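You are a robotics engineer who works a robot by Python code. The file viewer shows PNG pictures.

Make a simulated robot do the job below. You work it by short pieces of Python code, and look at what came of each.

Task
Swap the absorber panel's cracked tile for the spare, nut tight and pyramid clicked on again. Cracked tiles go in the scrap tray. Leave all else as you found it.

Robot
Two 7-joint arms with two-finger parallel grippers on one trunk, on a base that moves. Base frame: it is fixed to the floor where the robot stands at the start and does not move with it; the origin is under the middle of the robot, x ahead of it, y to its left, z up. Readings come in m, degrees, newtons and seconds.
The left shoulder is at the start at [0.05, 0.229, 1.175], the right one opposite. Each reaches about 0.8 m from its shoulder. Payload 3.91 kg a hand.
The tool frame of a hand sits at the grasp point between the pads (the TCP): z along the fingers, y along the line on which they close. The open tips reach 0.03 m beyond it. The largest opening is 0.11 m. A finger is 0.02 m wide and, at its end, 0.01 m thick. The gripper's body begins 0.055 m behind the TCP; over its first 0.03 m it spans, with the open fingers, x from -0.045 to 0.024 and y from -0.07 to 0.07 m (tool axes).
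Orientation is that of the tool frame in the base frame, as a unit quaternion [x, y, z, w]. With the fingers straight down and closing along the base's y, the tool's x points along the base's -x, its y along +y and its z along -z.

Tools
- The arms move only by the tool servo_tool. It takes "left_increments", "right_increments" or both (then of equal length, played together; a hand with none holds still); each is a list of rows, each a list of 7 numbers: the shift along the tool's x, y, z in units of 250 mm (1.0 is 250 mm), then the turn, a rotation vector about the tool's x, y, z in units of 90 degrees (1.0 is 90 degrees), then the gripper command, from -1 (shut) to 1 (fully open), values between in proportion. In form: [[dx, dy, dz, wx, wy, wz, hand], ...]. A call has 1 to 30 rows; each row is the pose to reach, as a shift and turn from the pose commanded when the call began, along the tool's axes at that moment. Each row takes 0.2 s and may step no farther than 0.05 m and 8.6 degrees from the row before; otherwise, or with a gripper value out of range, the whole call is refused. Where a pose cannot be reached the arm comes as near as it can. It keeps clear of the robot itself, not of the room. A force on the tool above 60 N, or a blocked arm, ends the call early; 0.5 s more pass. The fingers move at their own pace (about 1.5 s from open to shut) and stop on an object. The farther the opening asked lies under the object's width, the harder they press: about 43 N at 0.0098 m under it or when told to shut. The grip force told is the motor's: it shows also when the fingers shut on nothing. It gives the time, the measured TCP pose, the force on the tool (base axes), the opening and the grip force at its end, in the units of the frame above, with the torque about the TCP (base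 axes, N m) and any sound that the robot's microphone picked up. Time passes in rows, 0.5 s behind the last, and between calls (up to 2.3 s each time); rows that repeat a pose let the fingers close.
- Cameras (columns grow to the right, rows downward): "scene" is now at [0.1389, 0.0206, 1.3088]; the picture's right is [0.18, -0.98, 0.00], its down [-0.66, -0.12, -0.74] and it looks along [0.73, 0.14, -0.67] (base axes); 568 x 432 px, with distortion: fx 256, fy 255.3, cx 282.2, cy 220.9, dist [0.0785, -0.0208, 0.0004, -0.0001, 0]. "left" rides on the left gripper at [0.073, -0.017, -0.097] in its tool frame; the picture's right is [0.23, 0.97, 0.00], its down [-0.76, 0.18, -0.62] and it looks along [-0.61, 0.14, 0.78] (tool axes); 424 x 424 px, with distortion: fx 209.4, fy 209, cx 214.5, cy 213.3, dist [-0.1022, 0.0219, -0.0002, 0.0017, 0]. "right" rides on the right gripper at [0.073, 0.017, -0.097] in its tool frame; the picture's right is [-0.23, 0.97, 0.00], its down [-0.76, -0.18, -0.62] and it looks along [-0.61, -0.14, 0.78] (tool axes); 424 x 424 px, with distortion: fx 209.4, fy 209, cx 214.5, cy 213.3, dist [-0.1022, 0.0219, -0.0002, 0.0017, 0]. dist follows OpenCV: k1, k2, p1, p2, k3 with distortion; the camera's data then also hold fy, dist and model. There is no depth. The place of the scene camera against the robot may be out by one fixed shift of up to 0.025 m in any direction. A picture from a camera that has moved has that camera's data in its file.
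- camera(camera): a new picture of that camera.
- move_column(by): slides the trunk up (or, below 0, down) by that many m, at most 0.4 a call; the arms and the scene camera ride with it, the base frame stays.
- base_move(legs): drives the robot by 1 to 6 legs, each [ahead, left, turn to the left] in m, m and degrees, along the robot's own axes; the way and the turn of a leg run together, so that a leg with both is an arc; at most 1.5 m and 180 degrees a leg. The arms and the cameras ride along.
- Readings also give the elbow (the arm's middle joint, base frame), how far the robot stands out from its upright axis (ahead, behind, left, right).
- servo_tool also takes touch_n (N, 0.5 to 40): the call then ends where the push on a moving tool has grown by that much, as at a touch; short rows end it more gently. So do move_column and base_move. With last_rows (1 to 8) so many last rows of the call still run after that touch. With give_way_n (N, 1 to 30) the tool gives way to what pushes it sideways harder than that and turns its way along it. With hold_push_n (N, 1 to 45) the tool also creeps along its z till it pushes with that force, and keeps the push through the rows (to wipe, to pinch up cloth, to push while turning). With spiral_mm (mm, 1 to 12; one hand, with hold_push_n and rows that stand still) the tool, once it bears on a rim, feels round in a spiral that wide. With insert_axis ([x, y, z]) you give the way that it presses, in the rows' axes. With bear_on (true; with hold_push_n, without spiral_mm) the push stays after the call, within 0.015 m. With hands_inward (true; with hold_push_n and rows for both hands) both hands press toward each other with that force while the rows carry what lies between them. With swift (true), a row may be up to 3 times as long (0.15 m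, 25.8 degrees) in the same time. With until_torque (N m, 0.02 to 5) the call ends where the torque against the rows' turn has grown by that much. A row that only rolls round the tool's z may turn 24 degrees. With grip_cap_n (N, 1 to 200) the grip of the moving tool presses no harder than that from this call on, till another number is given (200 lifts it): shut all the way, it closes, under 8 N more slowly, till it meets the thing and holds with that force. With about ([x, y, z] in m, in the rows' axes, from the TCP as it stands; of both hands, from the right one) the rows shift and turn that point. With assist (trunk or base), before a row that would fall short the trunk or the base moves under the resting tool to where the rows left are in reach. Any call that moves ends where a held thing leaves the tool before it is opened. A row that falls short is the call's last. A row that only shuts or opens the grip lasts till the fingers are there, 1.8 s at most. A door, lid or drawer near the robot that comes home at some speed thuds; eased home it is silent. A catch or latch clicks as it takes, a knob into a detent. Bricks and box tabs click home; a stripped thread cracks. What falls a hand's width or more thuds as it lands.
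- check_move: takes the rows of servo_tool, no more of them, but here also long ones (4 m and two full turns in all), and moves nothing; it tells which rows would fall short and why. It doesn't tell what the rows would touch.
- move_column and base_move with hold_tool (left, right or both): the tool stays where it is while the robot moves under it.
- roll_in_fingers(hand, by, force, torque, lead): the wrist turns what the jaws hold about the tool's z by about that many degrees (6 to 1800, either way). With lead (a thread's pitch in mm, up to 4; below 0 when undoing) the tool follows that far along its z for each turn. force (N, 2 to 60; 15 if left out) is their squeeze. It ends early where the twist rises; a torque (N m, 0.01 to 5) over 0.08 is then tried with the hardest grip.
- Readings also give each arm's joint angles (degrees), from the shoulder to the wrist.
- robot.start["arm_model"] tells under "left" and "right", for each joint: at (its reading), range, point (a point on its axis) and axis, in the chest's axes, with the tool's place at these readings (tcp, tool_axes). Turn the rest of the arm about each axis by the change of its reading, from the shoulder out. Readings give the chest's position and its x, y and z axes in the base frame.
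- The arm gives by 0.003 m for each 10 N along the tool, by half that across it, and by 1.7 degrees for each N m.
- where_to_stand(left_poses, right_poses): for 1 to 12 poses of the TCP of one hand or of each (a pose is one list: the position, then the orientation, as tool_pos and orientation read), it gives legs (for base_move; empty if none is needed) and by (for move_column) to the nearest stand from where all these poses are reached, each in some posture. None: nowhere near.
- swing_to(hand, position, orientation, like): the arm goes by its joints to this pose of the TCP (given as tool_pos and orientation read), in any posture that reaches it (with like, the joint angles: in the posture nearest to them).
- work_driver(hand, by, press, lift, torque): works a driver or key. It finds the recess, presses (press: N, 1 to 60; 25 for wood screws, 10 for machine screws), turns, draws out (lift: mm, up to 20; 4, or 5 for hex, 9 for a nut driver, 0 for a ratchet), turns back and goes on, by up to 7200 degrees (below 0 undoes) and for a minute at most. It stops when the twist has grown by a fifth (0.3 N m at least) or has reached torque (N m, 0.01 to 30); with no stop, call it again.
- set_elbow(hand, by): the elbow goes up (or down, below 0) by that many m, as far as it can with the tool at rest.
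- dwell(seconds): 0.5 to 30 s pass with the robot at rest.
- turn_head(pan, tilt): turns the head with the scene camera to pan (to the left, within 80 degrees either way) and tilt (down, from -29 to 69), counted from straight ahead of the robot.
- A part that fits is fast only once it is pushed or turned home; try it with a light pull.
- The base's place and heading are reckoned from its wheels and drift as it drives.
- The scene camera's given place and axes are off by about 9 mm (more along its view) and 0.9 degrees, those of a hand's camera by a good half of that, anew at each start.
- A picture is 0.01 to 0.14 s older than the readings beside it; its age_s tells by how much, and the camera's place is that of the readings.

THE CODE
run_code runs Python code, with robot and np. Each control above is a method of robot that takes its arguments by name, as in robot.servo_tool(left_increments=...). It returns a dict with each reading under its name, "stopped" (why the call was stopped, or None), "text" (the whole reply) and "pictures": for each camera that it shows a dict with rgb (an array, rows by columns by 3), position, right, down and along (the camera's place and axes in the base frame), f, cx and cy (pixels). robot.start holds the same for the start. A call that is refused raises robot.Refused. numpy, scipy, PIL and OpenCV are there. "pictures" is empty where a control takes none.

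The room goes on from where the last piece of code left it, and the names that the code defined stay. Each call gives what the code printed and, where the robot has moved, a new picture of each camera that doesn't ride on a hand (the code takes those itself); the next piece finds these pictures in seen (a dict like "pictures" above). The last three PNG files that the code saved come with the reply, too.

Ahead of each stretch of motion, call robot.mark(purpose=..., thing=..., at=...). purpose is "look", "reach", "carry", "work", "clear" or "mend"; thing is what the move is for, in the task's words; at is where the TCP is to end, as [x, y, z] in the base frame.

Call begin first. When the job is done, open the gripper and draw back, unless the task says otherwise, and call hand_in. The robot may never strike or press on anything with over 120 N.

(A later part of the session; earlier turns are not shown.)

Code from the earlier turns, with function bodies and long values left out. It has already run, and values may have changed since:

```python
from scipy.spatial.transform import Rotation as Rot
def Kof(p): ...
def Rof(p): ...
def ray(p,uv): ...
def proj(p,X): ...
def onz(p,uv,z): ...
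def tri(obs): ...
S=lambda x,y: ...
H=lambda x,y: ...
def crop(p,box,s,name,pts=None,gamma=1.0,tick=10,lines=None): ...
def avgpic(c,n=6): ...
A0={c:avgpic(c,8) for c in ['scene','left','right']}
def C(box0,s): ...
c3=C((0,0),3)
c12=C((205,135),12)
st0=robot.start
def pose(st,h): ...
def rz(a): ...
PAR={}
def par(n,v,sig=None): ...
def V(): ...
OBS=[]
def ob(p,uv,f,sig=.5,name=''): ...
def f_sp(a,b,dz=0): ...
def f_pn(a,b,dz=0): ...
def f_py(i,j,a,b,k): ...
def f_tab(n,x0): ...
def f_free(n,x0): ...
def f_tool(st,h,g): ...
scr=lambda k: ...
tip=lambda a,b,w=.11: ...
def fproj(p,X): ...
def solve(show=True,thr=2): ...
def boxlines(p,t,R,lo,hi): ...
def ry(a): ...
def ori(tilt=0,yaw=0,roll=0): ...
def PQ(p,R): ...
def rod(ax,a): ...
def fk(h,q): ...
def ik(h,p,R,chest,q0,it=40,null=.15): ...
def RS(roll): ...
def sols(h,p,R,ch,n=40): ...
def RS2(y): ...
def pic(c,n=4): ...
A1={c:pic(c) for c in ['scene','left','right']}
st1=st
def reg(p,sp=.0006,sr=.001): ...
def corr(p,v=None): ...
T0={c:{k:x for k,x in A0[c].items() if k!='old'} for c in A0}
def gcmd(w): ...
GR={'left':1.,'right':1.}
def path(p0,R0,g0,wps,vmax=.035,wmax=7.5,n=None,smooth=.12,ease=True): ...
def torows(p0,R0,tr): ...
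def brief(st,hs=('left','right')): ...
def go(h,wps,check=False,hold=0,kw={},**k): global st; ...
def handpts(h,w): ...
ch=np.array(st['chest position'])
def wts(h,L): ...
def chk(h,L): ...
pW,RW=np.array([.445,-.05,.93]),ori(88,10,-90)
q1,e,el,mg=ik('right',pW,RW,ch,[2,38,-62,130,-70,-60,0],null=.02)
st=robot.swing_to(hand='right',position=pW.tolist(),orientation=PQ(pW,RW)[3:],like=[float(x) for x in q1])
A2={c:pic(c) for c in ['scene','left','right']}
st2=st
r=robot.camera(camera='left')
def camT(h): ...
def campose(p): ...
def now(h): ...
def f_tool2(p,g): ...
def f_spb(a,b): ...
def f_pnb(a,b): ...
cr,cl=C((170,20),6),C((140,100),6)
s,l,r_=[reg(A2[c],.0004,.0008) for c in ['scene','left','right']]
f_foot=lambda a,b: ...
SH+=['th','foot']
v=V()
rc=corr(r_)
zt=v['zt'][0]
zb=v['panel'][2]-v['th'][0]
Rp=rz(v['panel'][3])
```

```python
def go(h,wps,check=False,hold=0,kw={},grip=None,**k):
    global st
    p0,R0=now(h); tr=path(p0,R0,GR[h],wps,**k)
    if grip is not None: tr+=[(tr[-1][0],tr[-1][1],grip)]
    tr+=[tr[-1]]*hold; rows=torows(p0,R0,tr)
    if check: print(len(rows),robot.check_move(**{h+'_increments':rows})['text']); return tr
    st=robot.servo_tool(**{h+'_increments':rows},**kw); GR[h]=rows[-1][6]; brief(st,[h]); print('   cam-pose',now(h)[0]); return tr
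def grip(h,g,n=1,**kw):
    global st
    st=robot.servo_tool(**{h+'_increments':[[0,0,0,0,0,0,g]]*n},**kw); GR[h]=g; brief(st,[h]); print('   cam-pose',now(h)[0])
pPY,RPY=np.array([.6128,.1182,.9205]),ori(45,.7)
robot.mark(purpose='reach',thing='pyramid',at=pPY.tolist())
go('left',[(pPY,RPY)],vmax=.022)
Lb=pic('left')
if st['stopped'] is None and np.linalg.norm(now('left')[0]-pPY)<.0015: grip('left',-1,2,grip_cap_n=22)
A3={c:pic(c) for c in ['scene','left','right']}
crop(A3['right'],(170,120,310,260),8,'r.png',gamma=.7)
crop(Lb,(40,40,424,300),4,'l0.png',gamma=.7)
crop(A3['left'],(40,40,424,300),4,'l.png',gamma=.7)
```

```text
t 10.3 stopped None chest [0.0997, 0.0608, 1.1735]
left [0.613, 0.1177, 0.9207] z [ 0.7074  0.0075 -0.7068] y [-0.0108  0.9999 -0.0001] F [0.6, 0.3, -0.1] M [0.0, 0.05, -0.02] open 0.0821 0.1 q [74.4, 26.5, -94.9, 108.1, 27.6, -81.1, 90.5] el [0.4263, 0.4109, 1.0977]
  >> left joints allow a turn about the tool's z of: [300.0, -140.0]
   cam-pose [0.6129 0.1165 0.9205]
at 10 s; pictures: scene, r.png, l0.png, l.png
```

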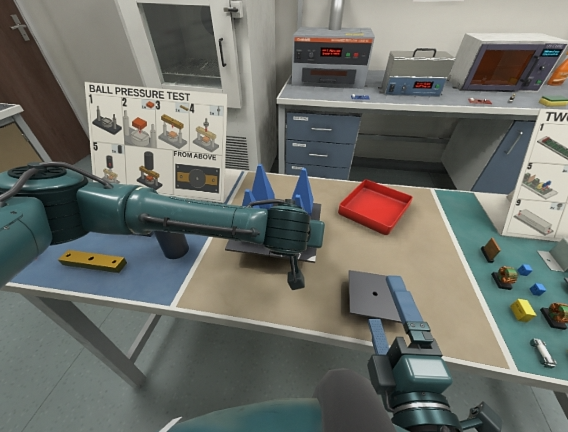

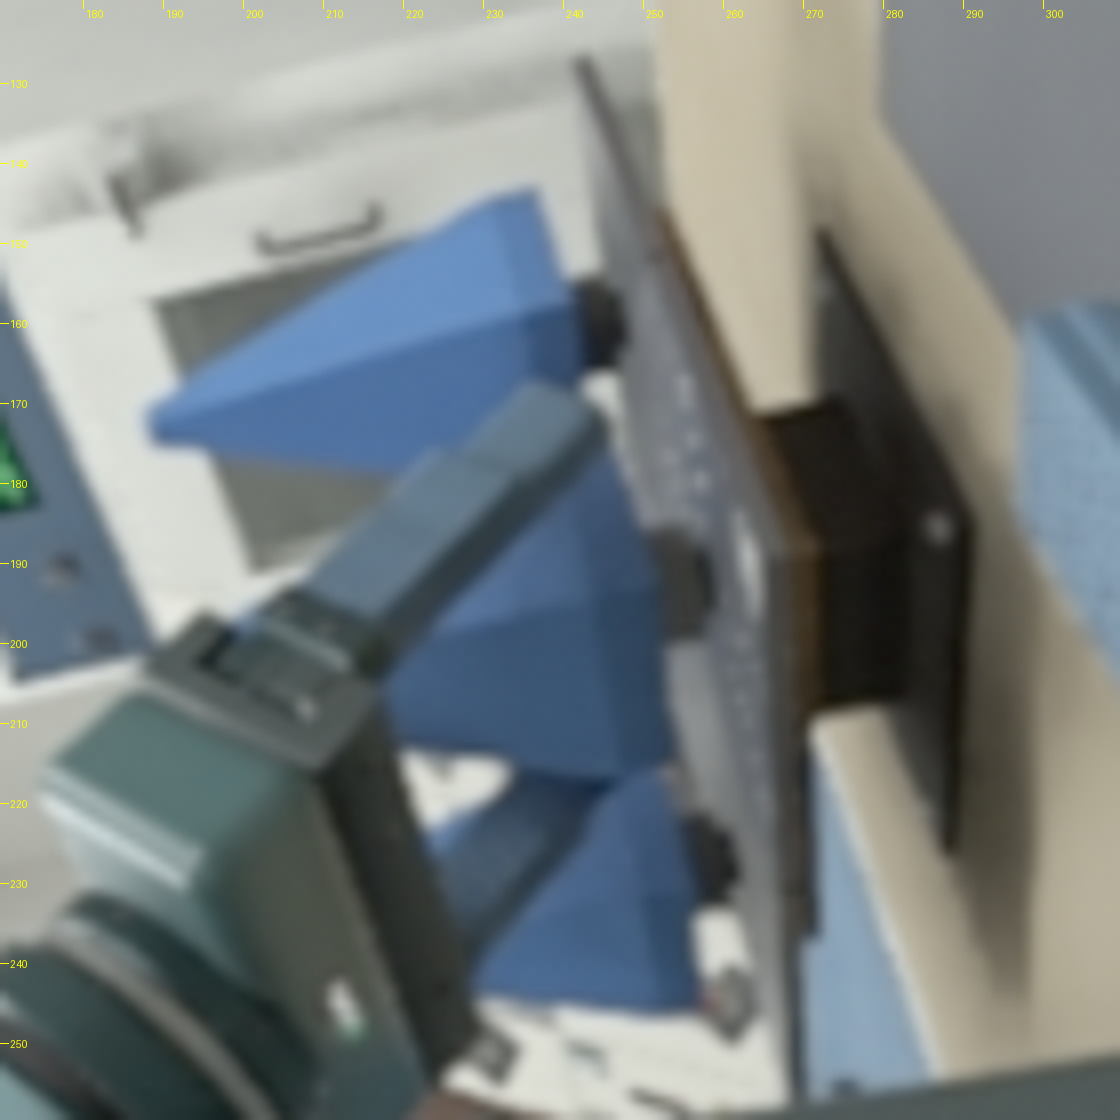

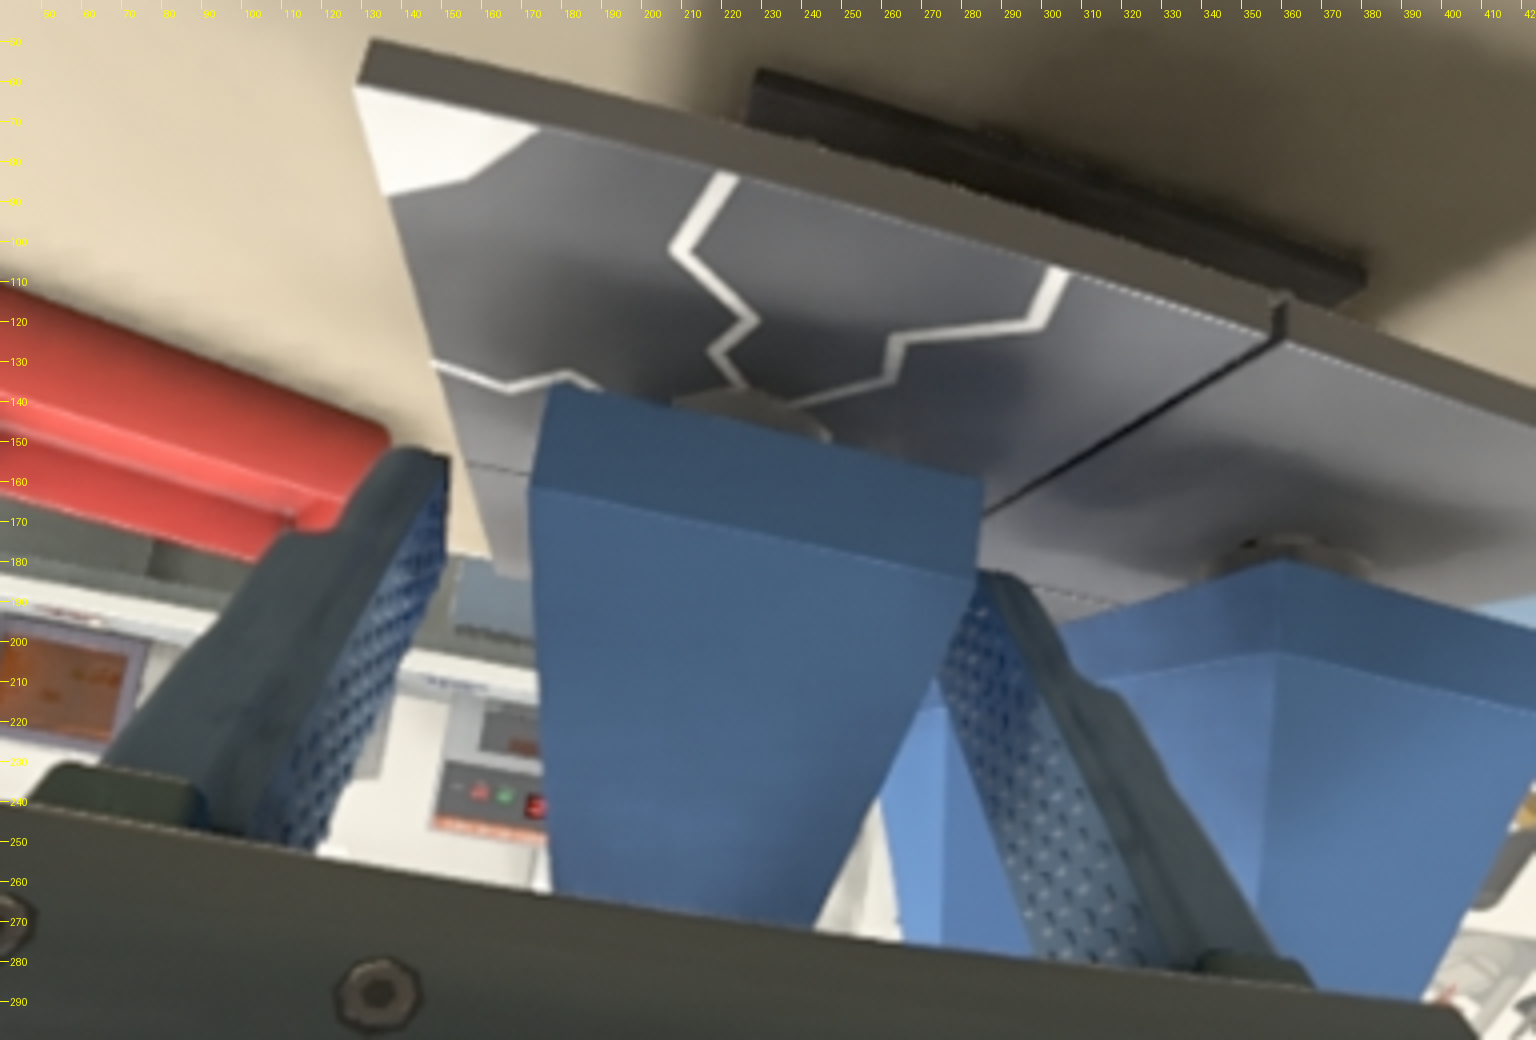

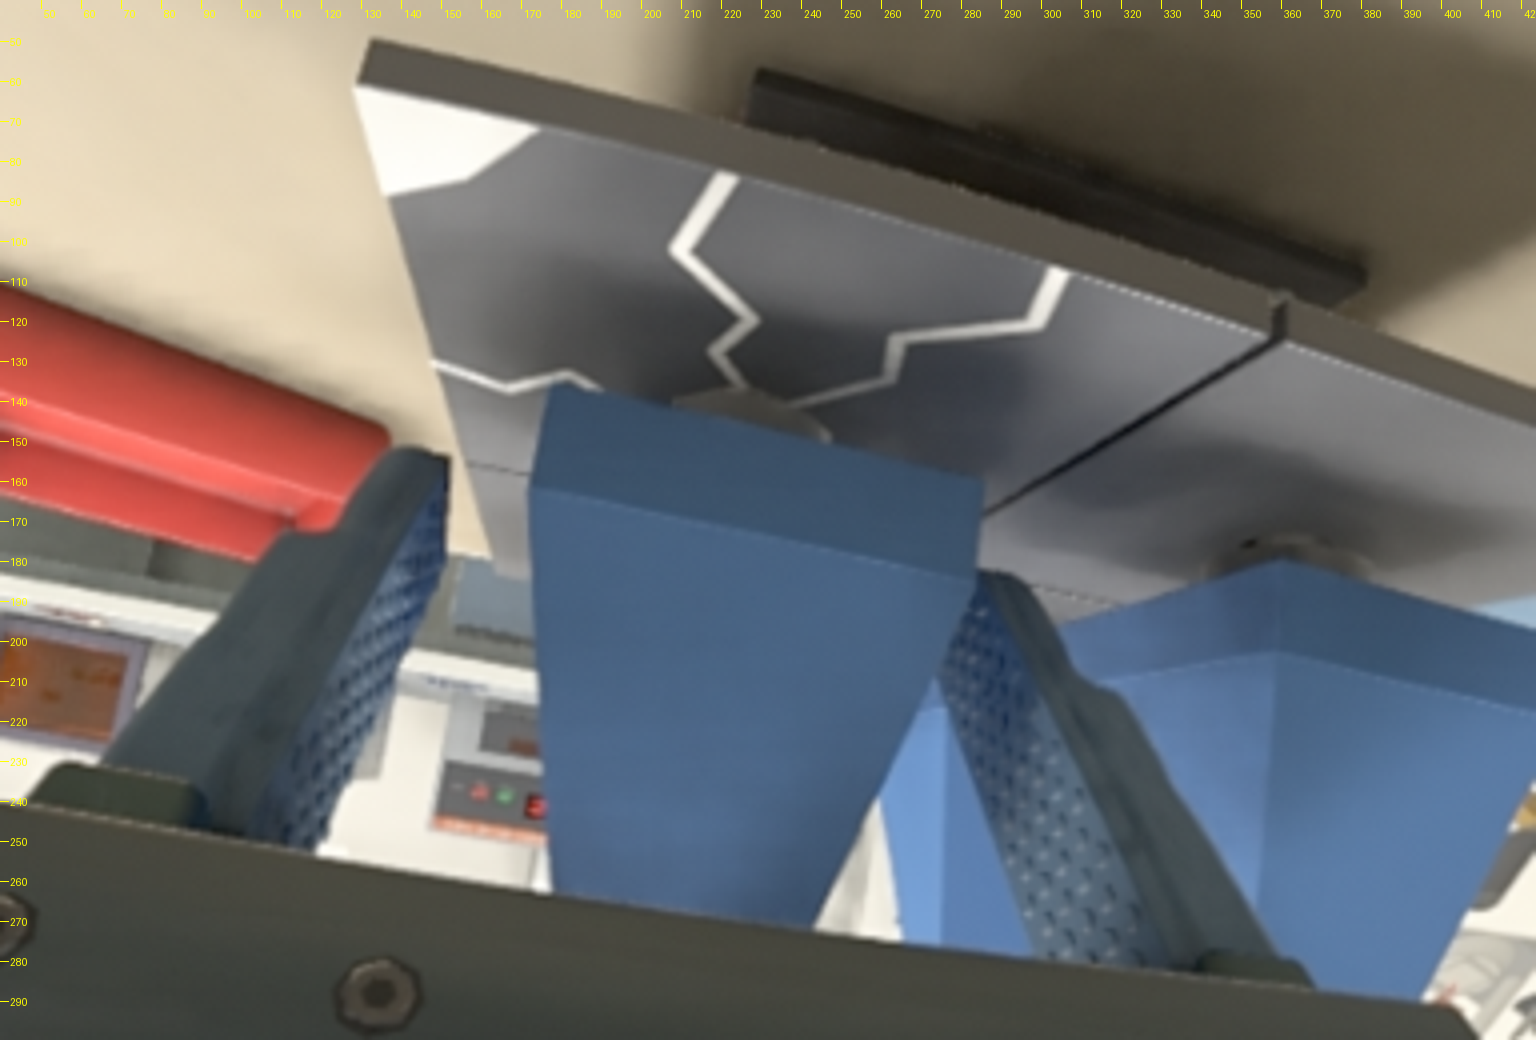

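```python
def fkpose(stx,h):
    tf,Rf,_,_=fk(h,stx[h+'_joint angles']); Rc=np.array(stx['chest axes']).T
    return np.array(stx['chest position'])+Rc@tf,Rot.from_matrix(Rc@Rf).as_matrix()
for i in range(3): print(now('left')[0],now('right')[0])
print('fk',fkpose(st,'left')[0],fkpose(st,'right')[0],st['right_tool_pos'],st['chest axes'])
print('fk2',fkpose(st2,'left')[0],fkpose(st2,'right')[0],st2['right_tool_pos'])
print([A['scene']['position'] for A in (A1,A2,A3)],[A['scene']['along'] for A in (A1,A2,A3)])
for c in A2: PAR[A2[c]['n']][2][:]=[.0007]*3+[.001]*3
l=reg(A3['left'],.0008,.001); cl=C((40,40),4); st3=st
for p,uv,f,n in [(l,cl(353,84),f_pn(-1,-1),'pNR'),(l,cl(371,37),f_pnb(-1,-1),'pNRb'),(l,cl(1279,338),f_pn(-1,0),'pNM'),(l,cl(495,573),f_pn(1,-1),'pFR'),(l,cl(465,463),f_pn(0,-1),'pMR'),
 (l,cl(551,381),f_py(-1,-1,-1,-1,1),'B'),(l,cl(985,480),f_py(-1,-1,-1,1,1),'B'),(l,cl(528,485),f_py(-1,-1,-1,-1,2),'C'),(l,cl(976,581),f_py(-1,-1,-1,1,2),'C'),(l,cl(1282,558),f_py(-1,1,-1,-1,1),'b'),(l,cl(1276,650),f_py(-1,1,-1,-1,2),'c'),
 (l,cl(758,66),f_foot(-1,-1),'foot'),(l,cl(1367,265),f_foot(-1,1),'foot')]:
    ob(p,uv,f,.7 if n in 'bc' else .5,n)
solve(show=SH+[l['n'],A2['left']['n'],A2['right']['n']]); v=V(); print('stud',f_py(-1,-1,0,0,1)(v))
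def vispose(p):
    e=V()[p['n']]; R=Rof(p); q=dict(p); q['position']=p['position']+R@e[:3]; q['right'],q['down'],q['along']=(R@Rot.from_rotvec(e[3:]).as_matrix()).T; return campose(q)
print(vispose(l)[0],vispose(A2['left'])[0],vispose(A2['right'])[0])
t,R=vispose(l); print('pyr in tool',R.T@(f_py(-1,-1,0,0,1)(v)-t))
lc=corr(l); print([(proj(lc,t+R@tip(1,b,.0821)(v))) for b in (-1,1)],cl(449,457),cl(980,568))
```

```text
[0.6129 0.1165 0.9205] [ 0.4456 -0.0493  0.9289]
[0.6129 0.1165 0.9205] [ 0.4456 -0.0493  0.9289]
[0.6129 0.1165 0.9205] [ 0.4456 -0.0493  0.9289]
fk [0.6133 0.1193 0.9194] [ 0.445  -0.0489  0.9293] [0.4452, -0.0496, 0.9302] [[1.0, -0.0004, 0.0], [0.0004, 1.0, -0.0001], [0.0, 0.0001, 1.0]]
fk2 [0.5415 0.1172 0.9235] [ 0.4452 -0.0492  0.9287] [0.4453, -0.0496, 0.9303]
[array([0.2385, 0.0805, 1.3087]), array([0.2385, 0.0805, 1.3084]), array([0.2385, 0.0806, 1.3083])] [array([ 0.7286,  0.1366, -0.6712]), array([ 0.729 ,  0.1368, -0.6707]), array([ 0.729 ,  0.1367, -0.6707])]
scene [ 0.0037  0.0144 -0.0106  0.0008  0.0016 -0.0039] +- [0.0009 0.001  0.0011 0.002  0.0021 0.0014]
left [-0.0026 -0.0003  0.0115 -0.0062  0.0042 -0.    ] +- [0.0004 0.0005 0.0007 0.0015 0.0017 0.0011]
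right [-0.0027 -0.0024 -0.0036 -0.0052  0.0033 -0.001 ] +- [0.0004 0.0006 0.0008 0.0016 0.0015 0.0014]
zt [0.8199] +- [0.0007]
T [0.0993] +- [0.0002]
spare [ 0.5396 -0.0561  0.8503  0.6075] +- [0.0007 0.0005 0.0007 0.1327]
panel [0.6771 0.1697 0.8751 0.6751] +- [0.0006 0.0005 0.0006 0.1096]
gap [0.0026] +- [0.0003]
tip [0.0093 0.0291] +- [0.0004 0.0007]
pyr [0.0278 0.0156 0.0287 0.1304] +- [0.0001 0.0002 0.0002 0.0004]
drift [0.     0.     0.0023] +- [0.0007 0.001  0.0762]
th [0.0055] +- [0.0002]
n11 [-0.0003 -0.0007 -0.0002  0.0004  0.0003  0.0001] +- [0.0004 0.0005 0.0004 0.001  0.0009 0.0009]
n12 [-0.0007  0.0005 -0.0006  0.0001 -0.0002  0.0002] +- [0.0006 0.0006 0.0006 0.0009 0.0009 0.001 ]
foot [0.0594] +- [0.0002]
n13 [ 0.0011 -0.0004 -0.0001 -0.0002 -0.0001  0.0003] +- [0.0005 0.0005 0.0005 0.001  0.0009 0.0009]
  res 106 right b [-1.4 -0.4]
  res 108 right b [-2.  -0.4]
  res 146 right pNR [-1.5  1.3]
  res 150 right b [ 1.5 -0.4]
  res 156 left pNMb [0.  0.9]
cost 84.43651675100824 188
stud [0.6268 0.1182 0.8907]
[0.6126 0.1176 0.9199] [0.5405 0.1162 0.9235] [ 0.445  -0.0496  0.9297]
pyr in tool [0.0106 0.0004 0.0307]
[array([[154.0634, 154.487 ]]), array([[282.9521, 181.9681]])] (151.875, 153.875) (284.625, 181.625)
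at 10 s; pictures: none, as the robot has not moved
```

```python
def meas(h):
    L=[campose(pic(h,1)),pose(st,h),fkpose(st,h)]
    return np.average([x[0] for x in L],0,weights=[1,1,.7]),Rot.from_matrix(np.array([x[1] for x in L])).mean().as_matrix()
CMD={'left':vispose(A3['left']),'right':meas('right')}
def now(h): return CMD[h]
def fuse(h,pR,w=.3):
    p,R=meas(h); free=np.linalg.norm(st[h+'_force'])<1.5
    if st['stopped'] is not None: CMD[h]=(p,R)
    elif not free: CMD[h]=pR
    else: CMD[h]=(pR[0]*(1-w)+p*w,Rot.from_matrix(np.array([pR[1],R])).mean(weights=[1-w,w]).as_matrix())
    print('   meas',p,'cmd',CMD[h][0])
def play(h,tr,**kw):
    global st
    p0,R0=now(h); rows=torows(p0,R0,tr); st=robot.servo_tool(**{h+'_increments':rows},**kw); GR[h]=rows[-1][6]; brief(st,[h]); fuse(h,tr[-1][:2])
def go(h,wps,check=False,hold=0,kw={},grip=None,**k):
    p0,R0=now(h); tr=path(p0,R0,GR[h],wps,**k)
    if grip is not None: tr+=[(tr[-1][0],tr[-1][1],grip)]
    tr+=[tr[-1]]*hold
    if check: print(len(tr),robot.check_move(**{h+'_increments':torows(p0,R0,tr)})['text']); return tr
    play(h,tr,**kw); return tr
def grip(h,g,n=1,**kw): play(h,[(*now(h),g)]*n,**kw)
grip('left',-1,2,grip_cap_n=25)
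Lg=pic('left'); pyr_grip=now('left')
if abs(st['left_opening']-.055)<.004 and np.linalg.norm(st['left_force'])<8:
    p,R=now('left'); robot.mark(purpose='work',thing='pyramid',at=(p+[0,0,.04]).tolist())
    play('left',[(p+[0,0,d],R,-1) for d in [.001,.002,.0035,.005,.007,.009,.012,.016,.022,.03,.037,.04]],touch_n=30)
A4={c:pic(c) for c in ['left','right']}
crop(A4['right'],(150,120,310,260),8,'r.png',gamma=.7)
crop(Lg,(40,0,424,300),4,'l0.png',gamma=.7)
crop(A4['left'],(40,0,424,300),4,'l.png',gamma=.7)
```

```text
t 11.8 stopped None chest [0.0998, 0.061, 1.1735]
left [0.6133, 0.1181, 0.9206] z [ 0.7074  0.006  -0.7068] y [-0.0071  1.      0.0014] F [1.4, 1.2, -0.3] M [0.04, 0.02, -0.02] open 0.0554 23.8 q [74.4, 26.5, -94.9, 108.2, 27.5, -81.0, 90.3] el [0.4228, 0.409, 1.0952]
  >> left_mean force: [0.31, 0.83, 0.34]
  >> right_mean force: [-0.15, -0.03, 0.03]
  >> left joints allow a turn about the tool's z of: [300.0, -140.0]
   meas [0.6127 0.1183 0.9206] cmd [0.6126 0.1176 0.9199]
t 14.8 stopped None chest [0.0992, 0.0593, 1.1746]
left [0.6134, 0.1183, 0.9607] z [ 0.7074  0.0034 -0.7068] y [-0.0045  1.      0.0003] F [0.3, -0.3, 0.1] M [0.0, 0.01, -0.01] open 0.0554 23.9 q [78.2, 27.1, -92.1, 110.6, 32.4, -83.8, 88.4] el [0.4275, 0.4086, 1.1175]
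  >> left joints allow a turn about the tool's z of: [300.0, -150.0]
  >> heard: pop
   meas [0.6129 0.1175 0.9602] cmd [0.6127 0.1175 0.96  ]
at 15 s; pictures: scene, r.png, l0.png, l.png
```

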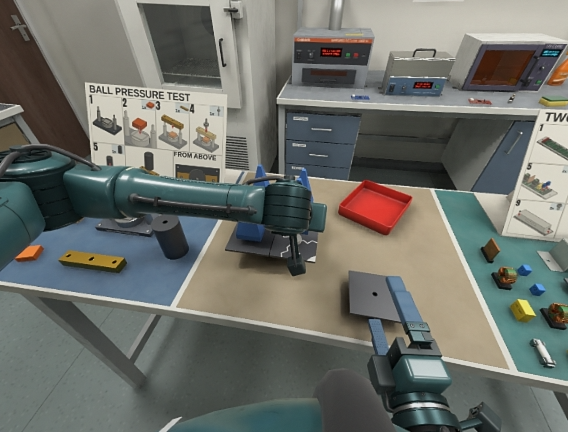

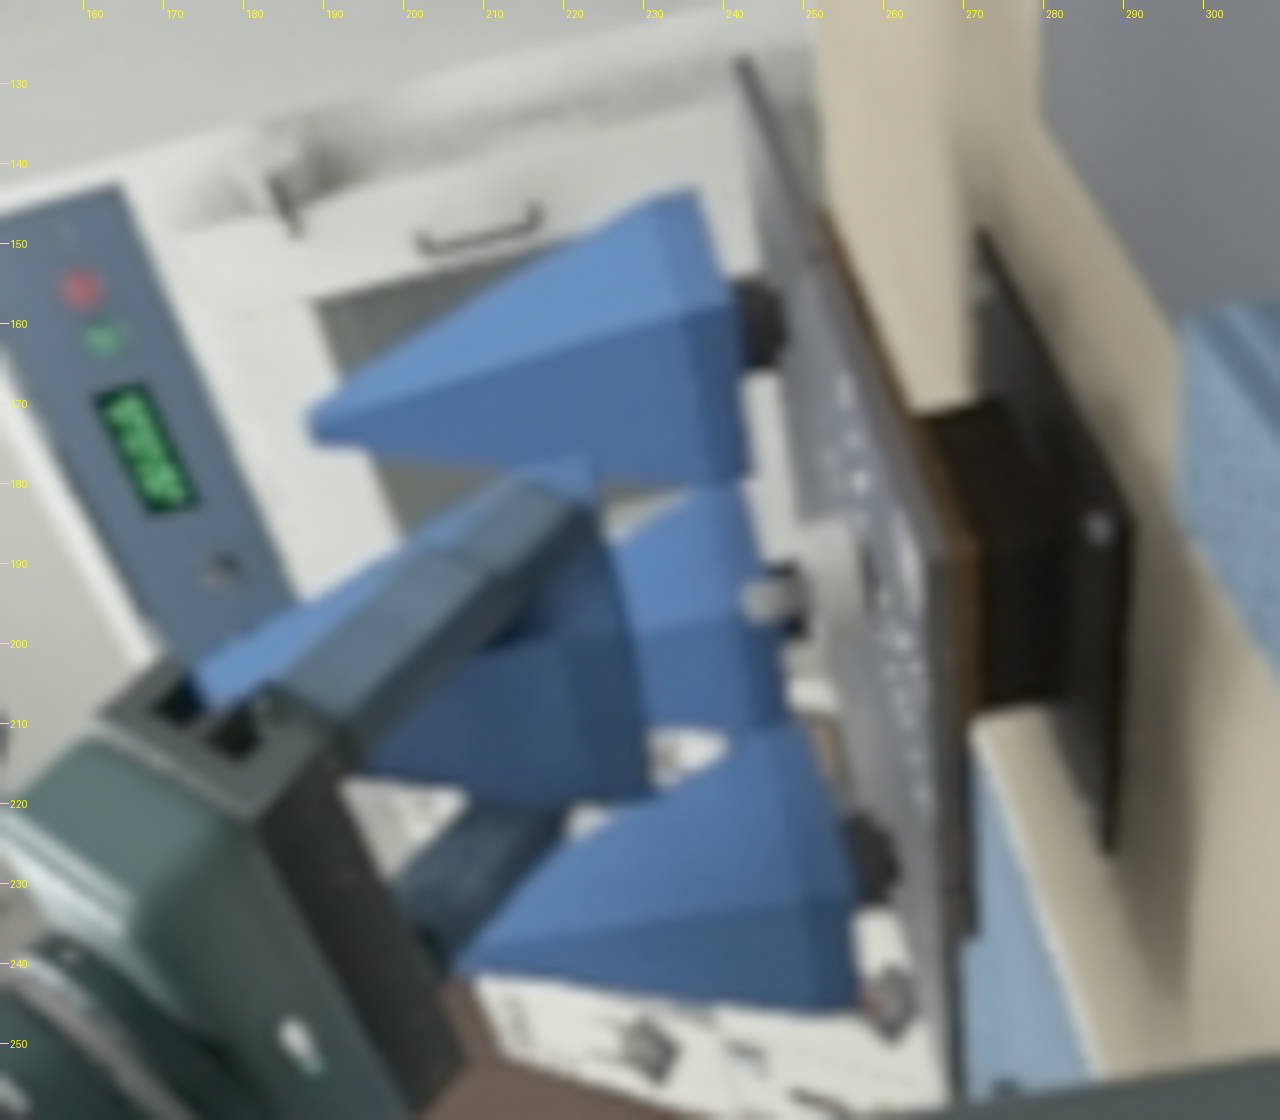

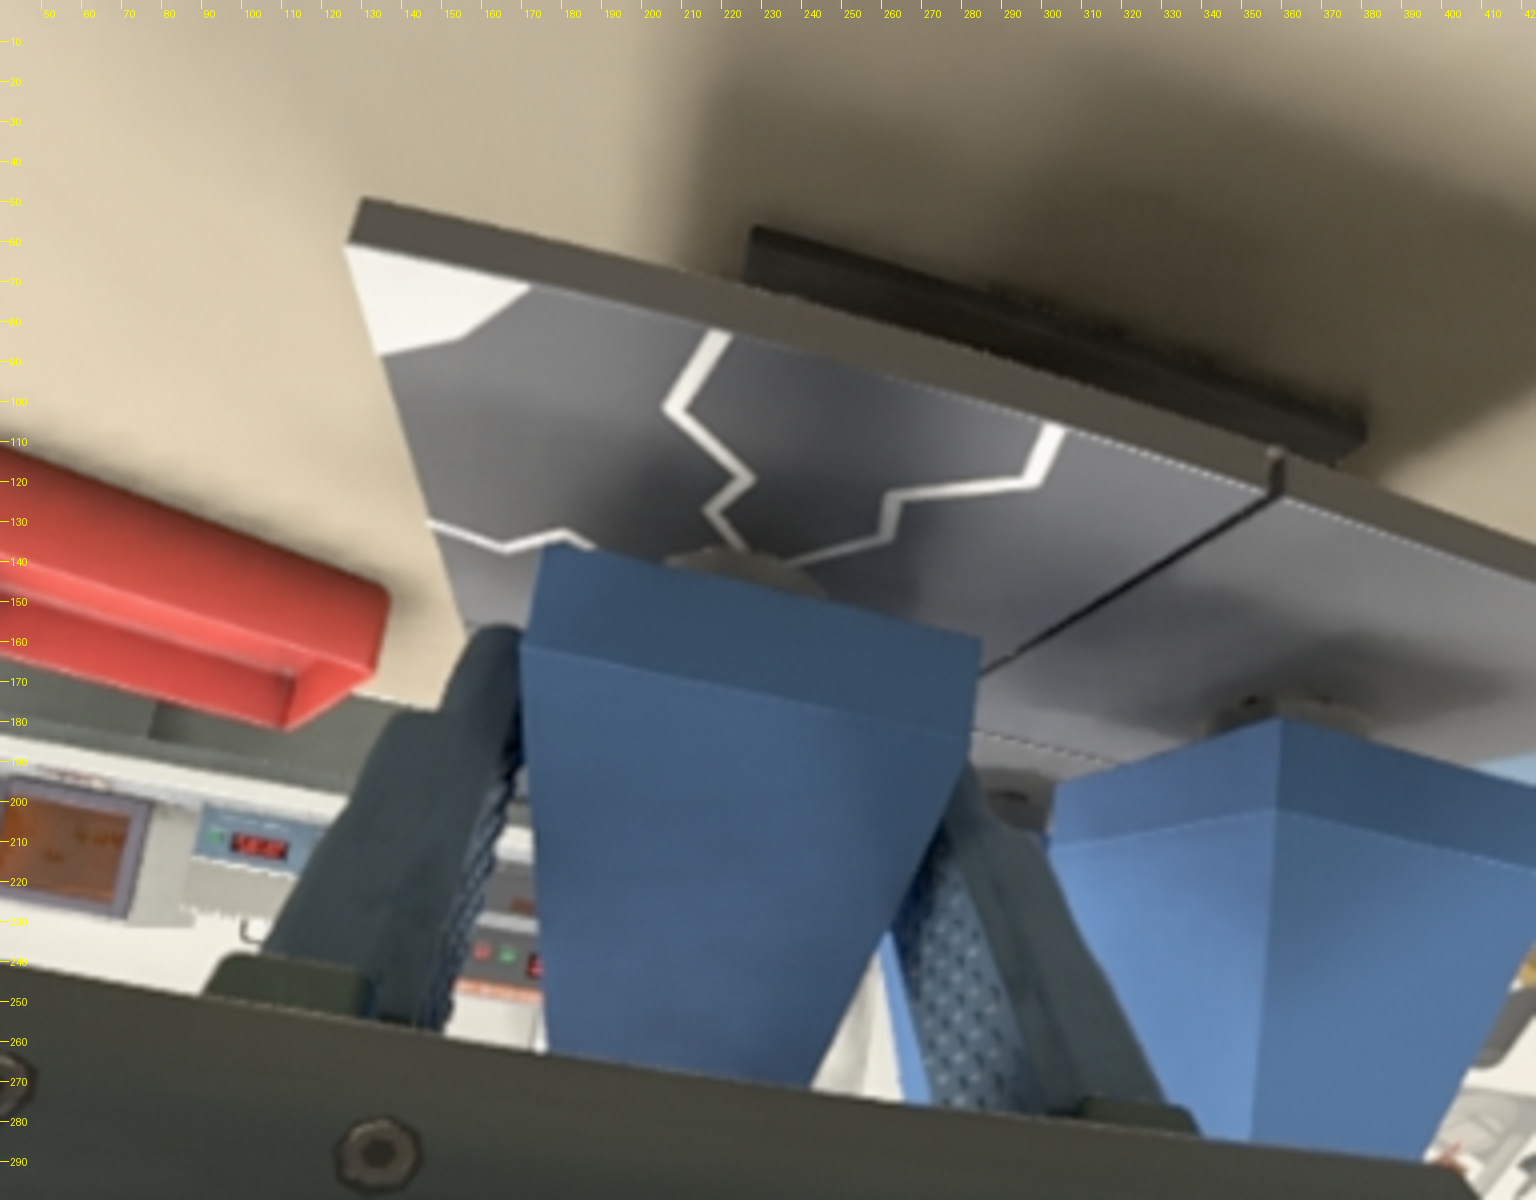

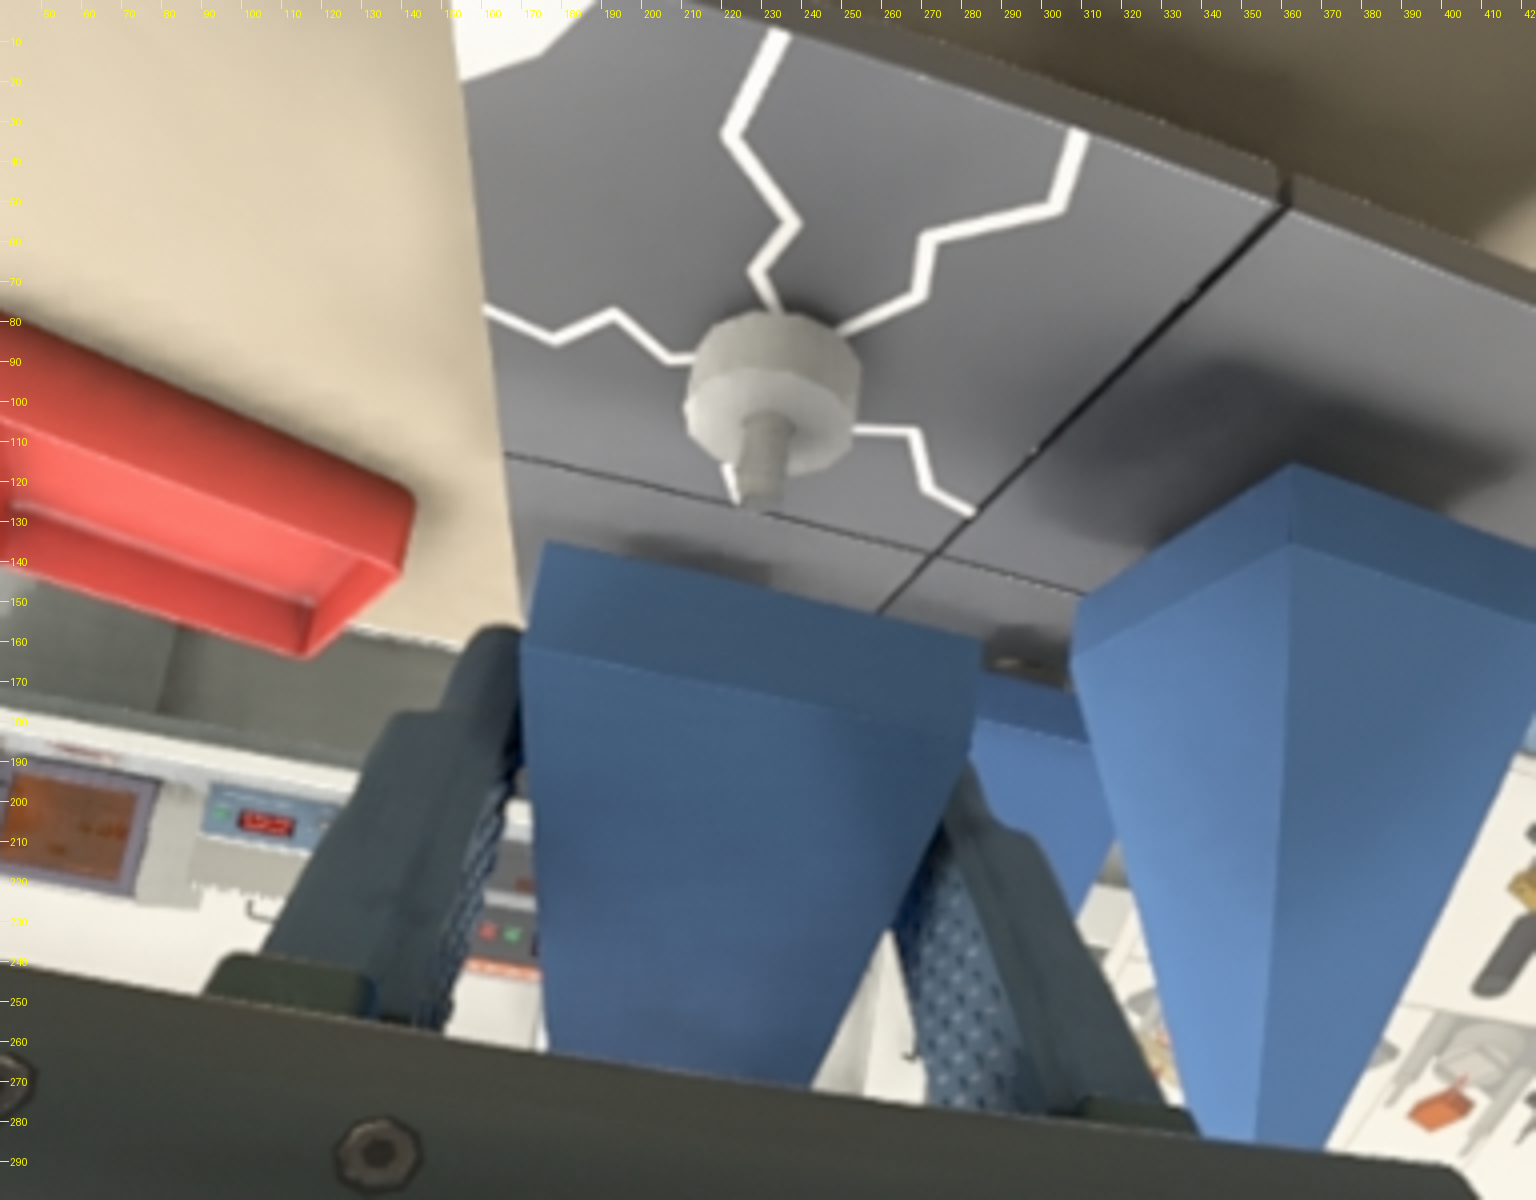

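```python
st4=st
RPY=now('left')[1]; pPK=np.array([.50,.26,.8492])
robot.mark(purpose='carry',thing='pyramid',at=pPK.tolist())
W=[([.535,.135,.958],RPY),([.50,.255,.905],RPY),(pPK+[0,0,.005],RPY)]
go('left',W,check=True,vmax=.028,smooth=.25)
go('left',W,vmax=.028,smooth=.25)
p,R=now('left')
if st['stopped'] is None: play('left',[(p-[0,0,d],R,-1) for d in np.arange(1,7)*.0014],touch_n=2.5)
A5={c:pic(c) for c in ['left','right','scene']}
crop(A5['right'],(170,120,330,280),7,'r.png',gamma=.7)
crop(A5['left'],(40,0,424,300),4,'l.png',gamma=.7)
crop(A5['scene'],(200,170,340,280),10,'s.png',gamma=.7)
```

```text
12 every row is in reach
t 17.6 stopped None chest [0.0992, 0.0593, 1.1743]
left [0.5008, 0.2612, 0.8532] z [ 0.7074  0.0034 -0.7068] y [-0.0045  1.      0.0003] F [1.1, 1.4, -0.5] M [-0.03, -0.01, 0.01] open 0.0554 23.3 q [64.4, 56.7, -106.9, 131.4, 5.4, -73.1, 97.9] el [0.3152, 0.5387, 1.0895]
  >> left joints allow a turn about the tool's z of: [300.0, -170.0]
   meas [0.5004 0.2604 0.8533] cmd [0.5    0.26   0.8542]
t 19.3 stopped stopped in row 6 (left hand): the force on the tool changed by as much as was asked; the commanded pose now lies on the row's line, as far along as the tool got chest [0.0992, 0.0593, 1.1743]
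left [0.501, 0.261, 0.8486] z [ 0.7074  0.006  -0.7068] y [-0.0071  1.      0.0014] F [-0.2, -0.4, 0.6] M [0.0, -0.05, -0.01] open 0.0554 24.3 q [63.8, 56.5, -106.9, 130.8, 4.8, -72.8, 98.1] el [0.3159, 0.5383, 1.0878]
  >> left joints allow a turn about the tool's z of: [300.0, -170.0]
  >> stopped in row 6 (left hand): the force on the tool changed by as much as was asked; the commanded pose now lies on the row's line, as far along as the tool got
   meas [0.5003 0.2604 0.8489] cmd [0.5003 0.2604 0.8489]
at 19 s; pictures: scene, r.png, l.png, s.png
```

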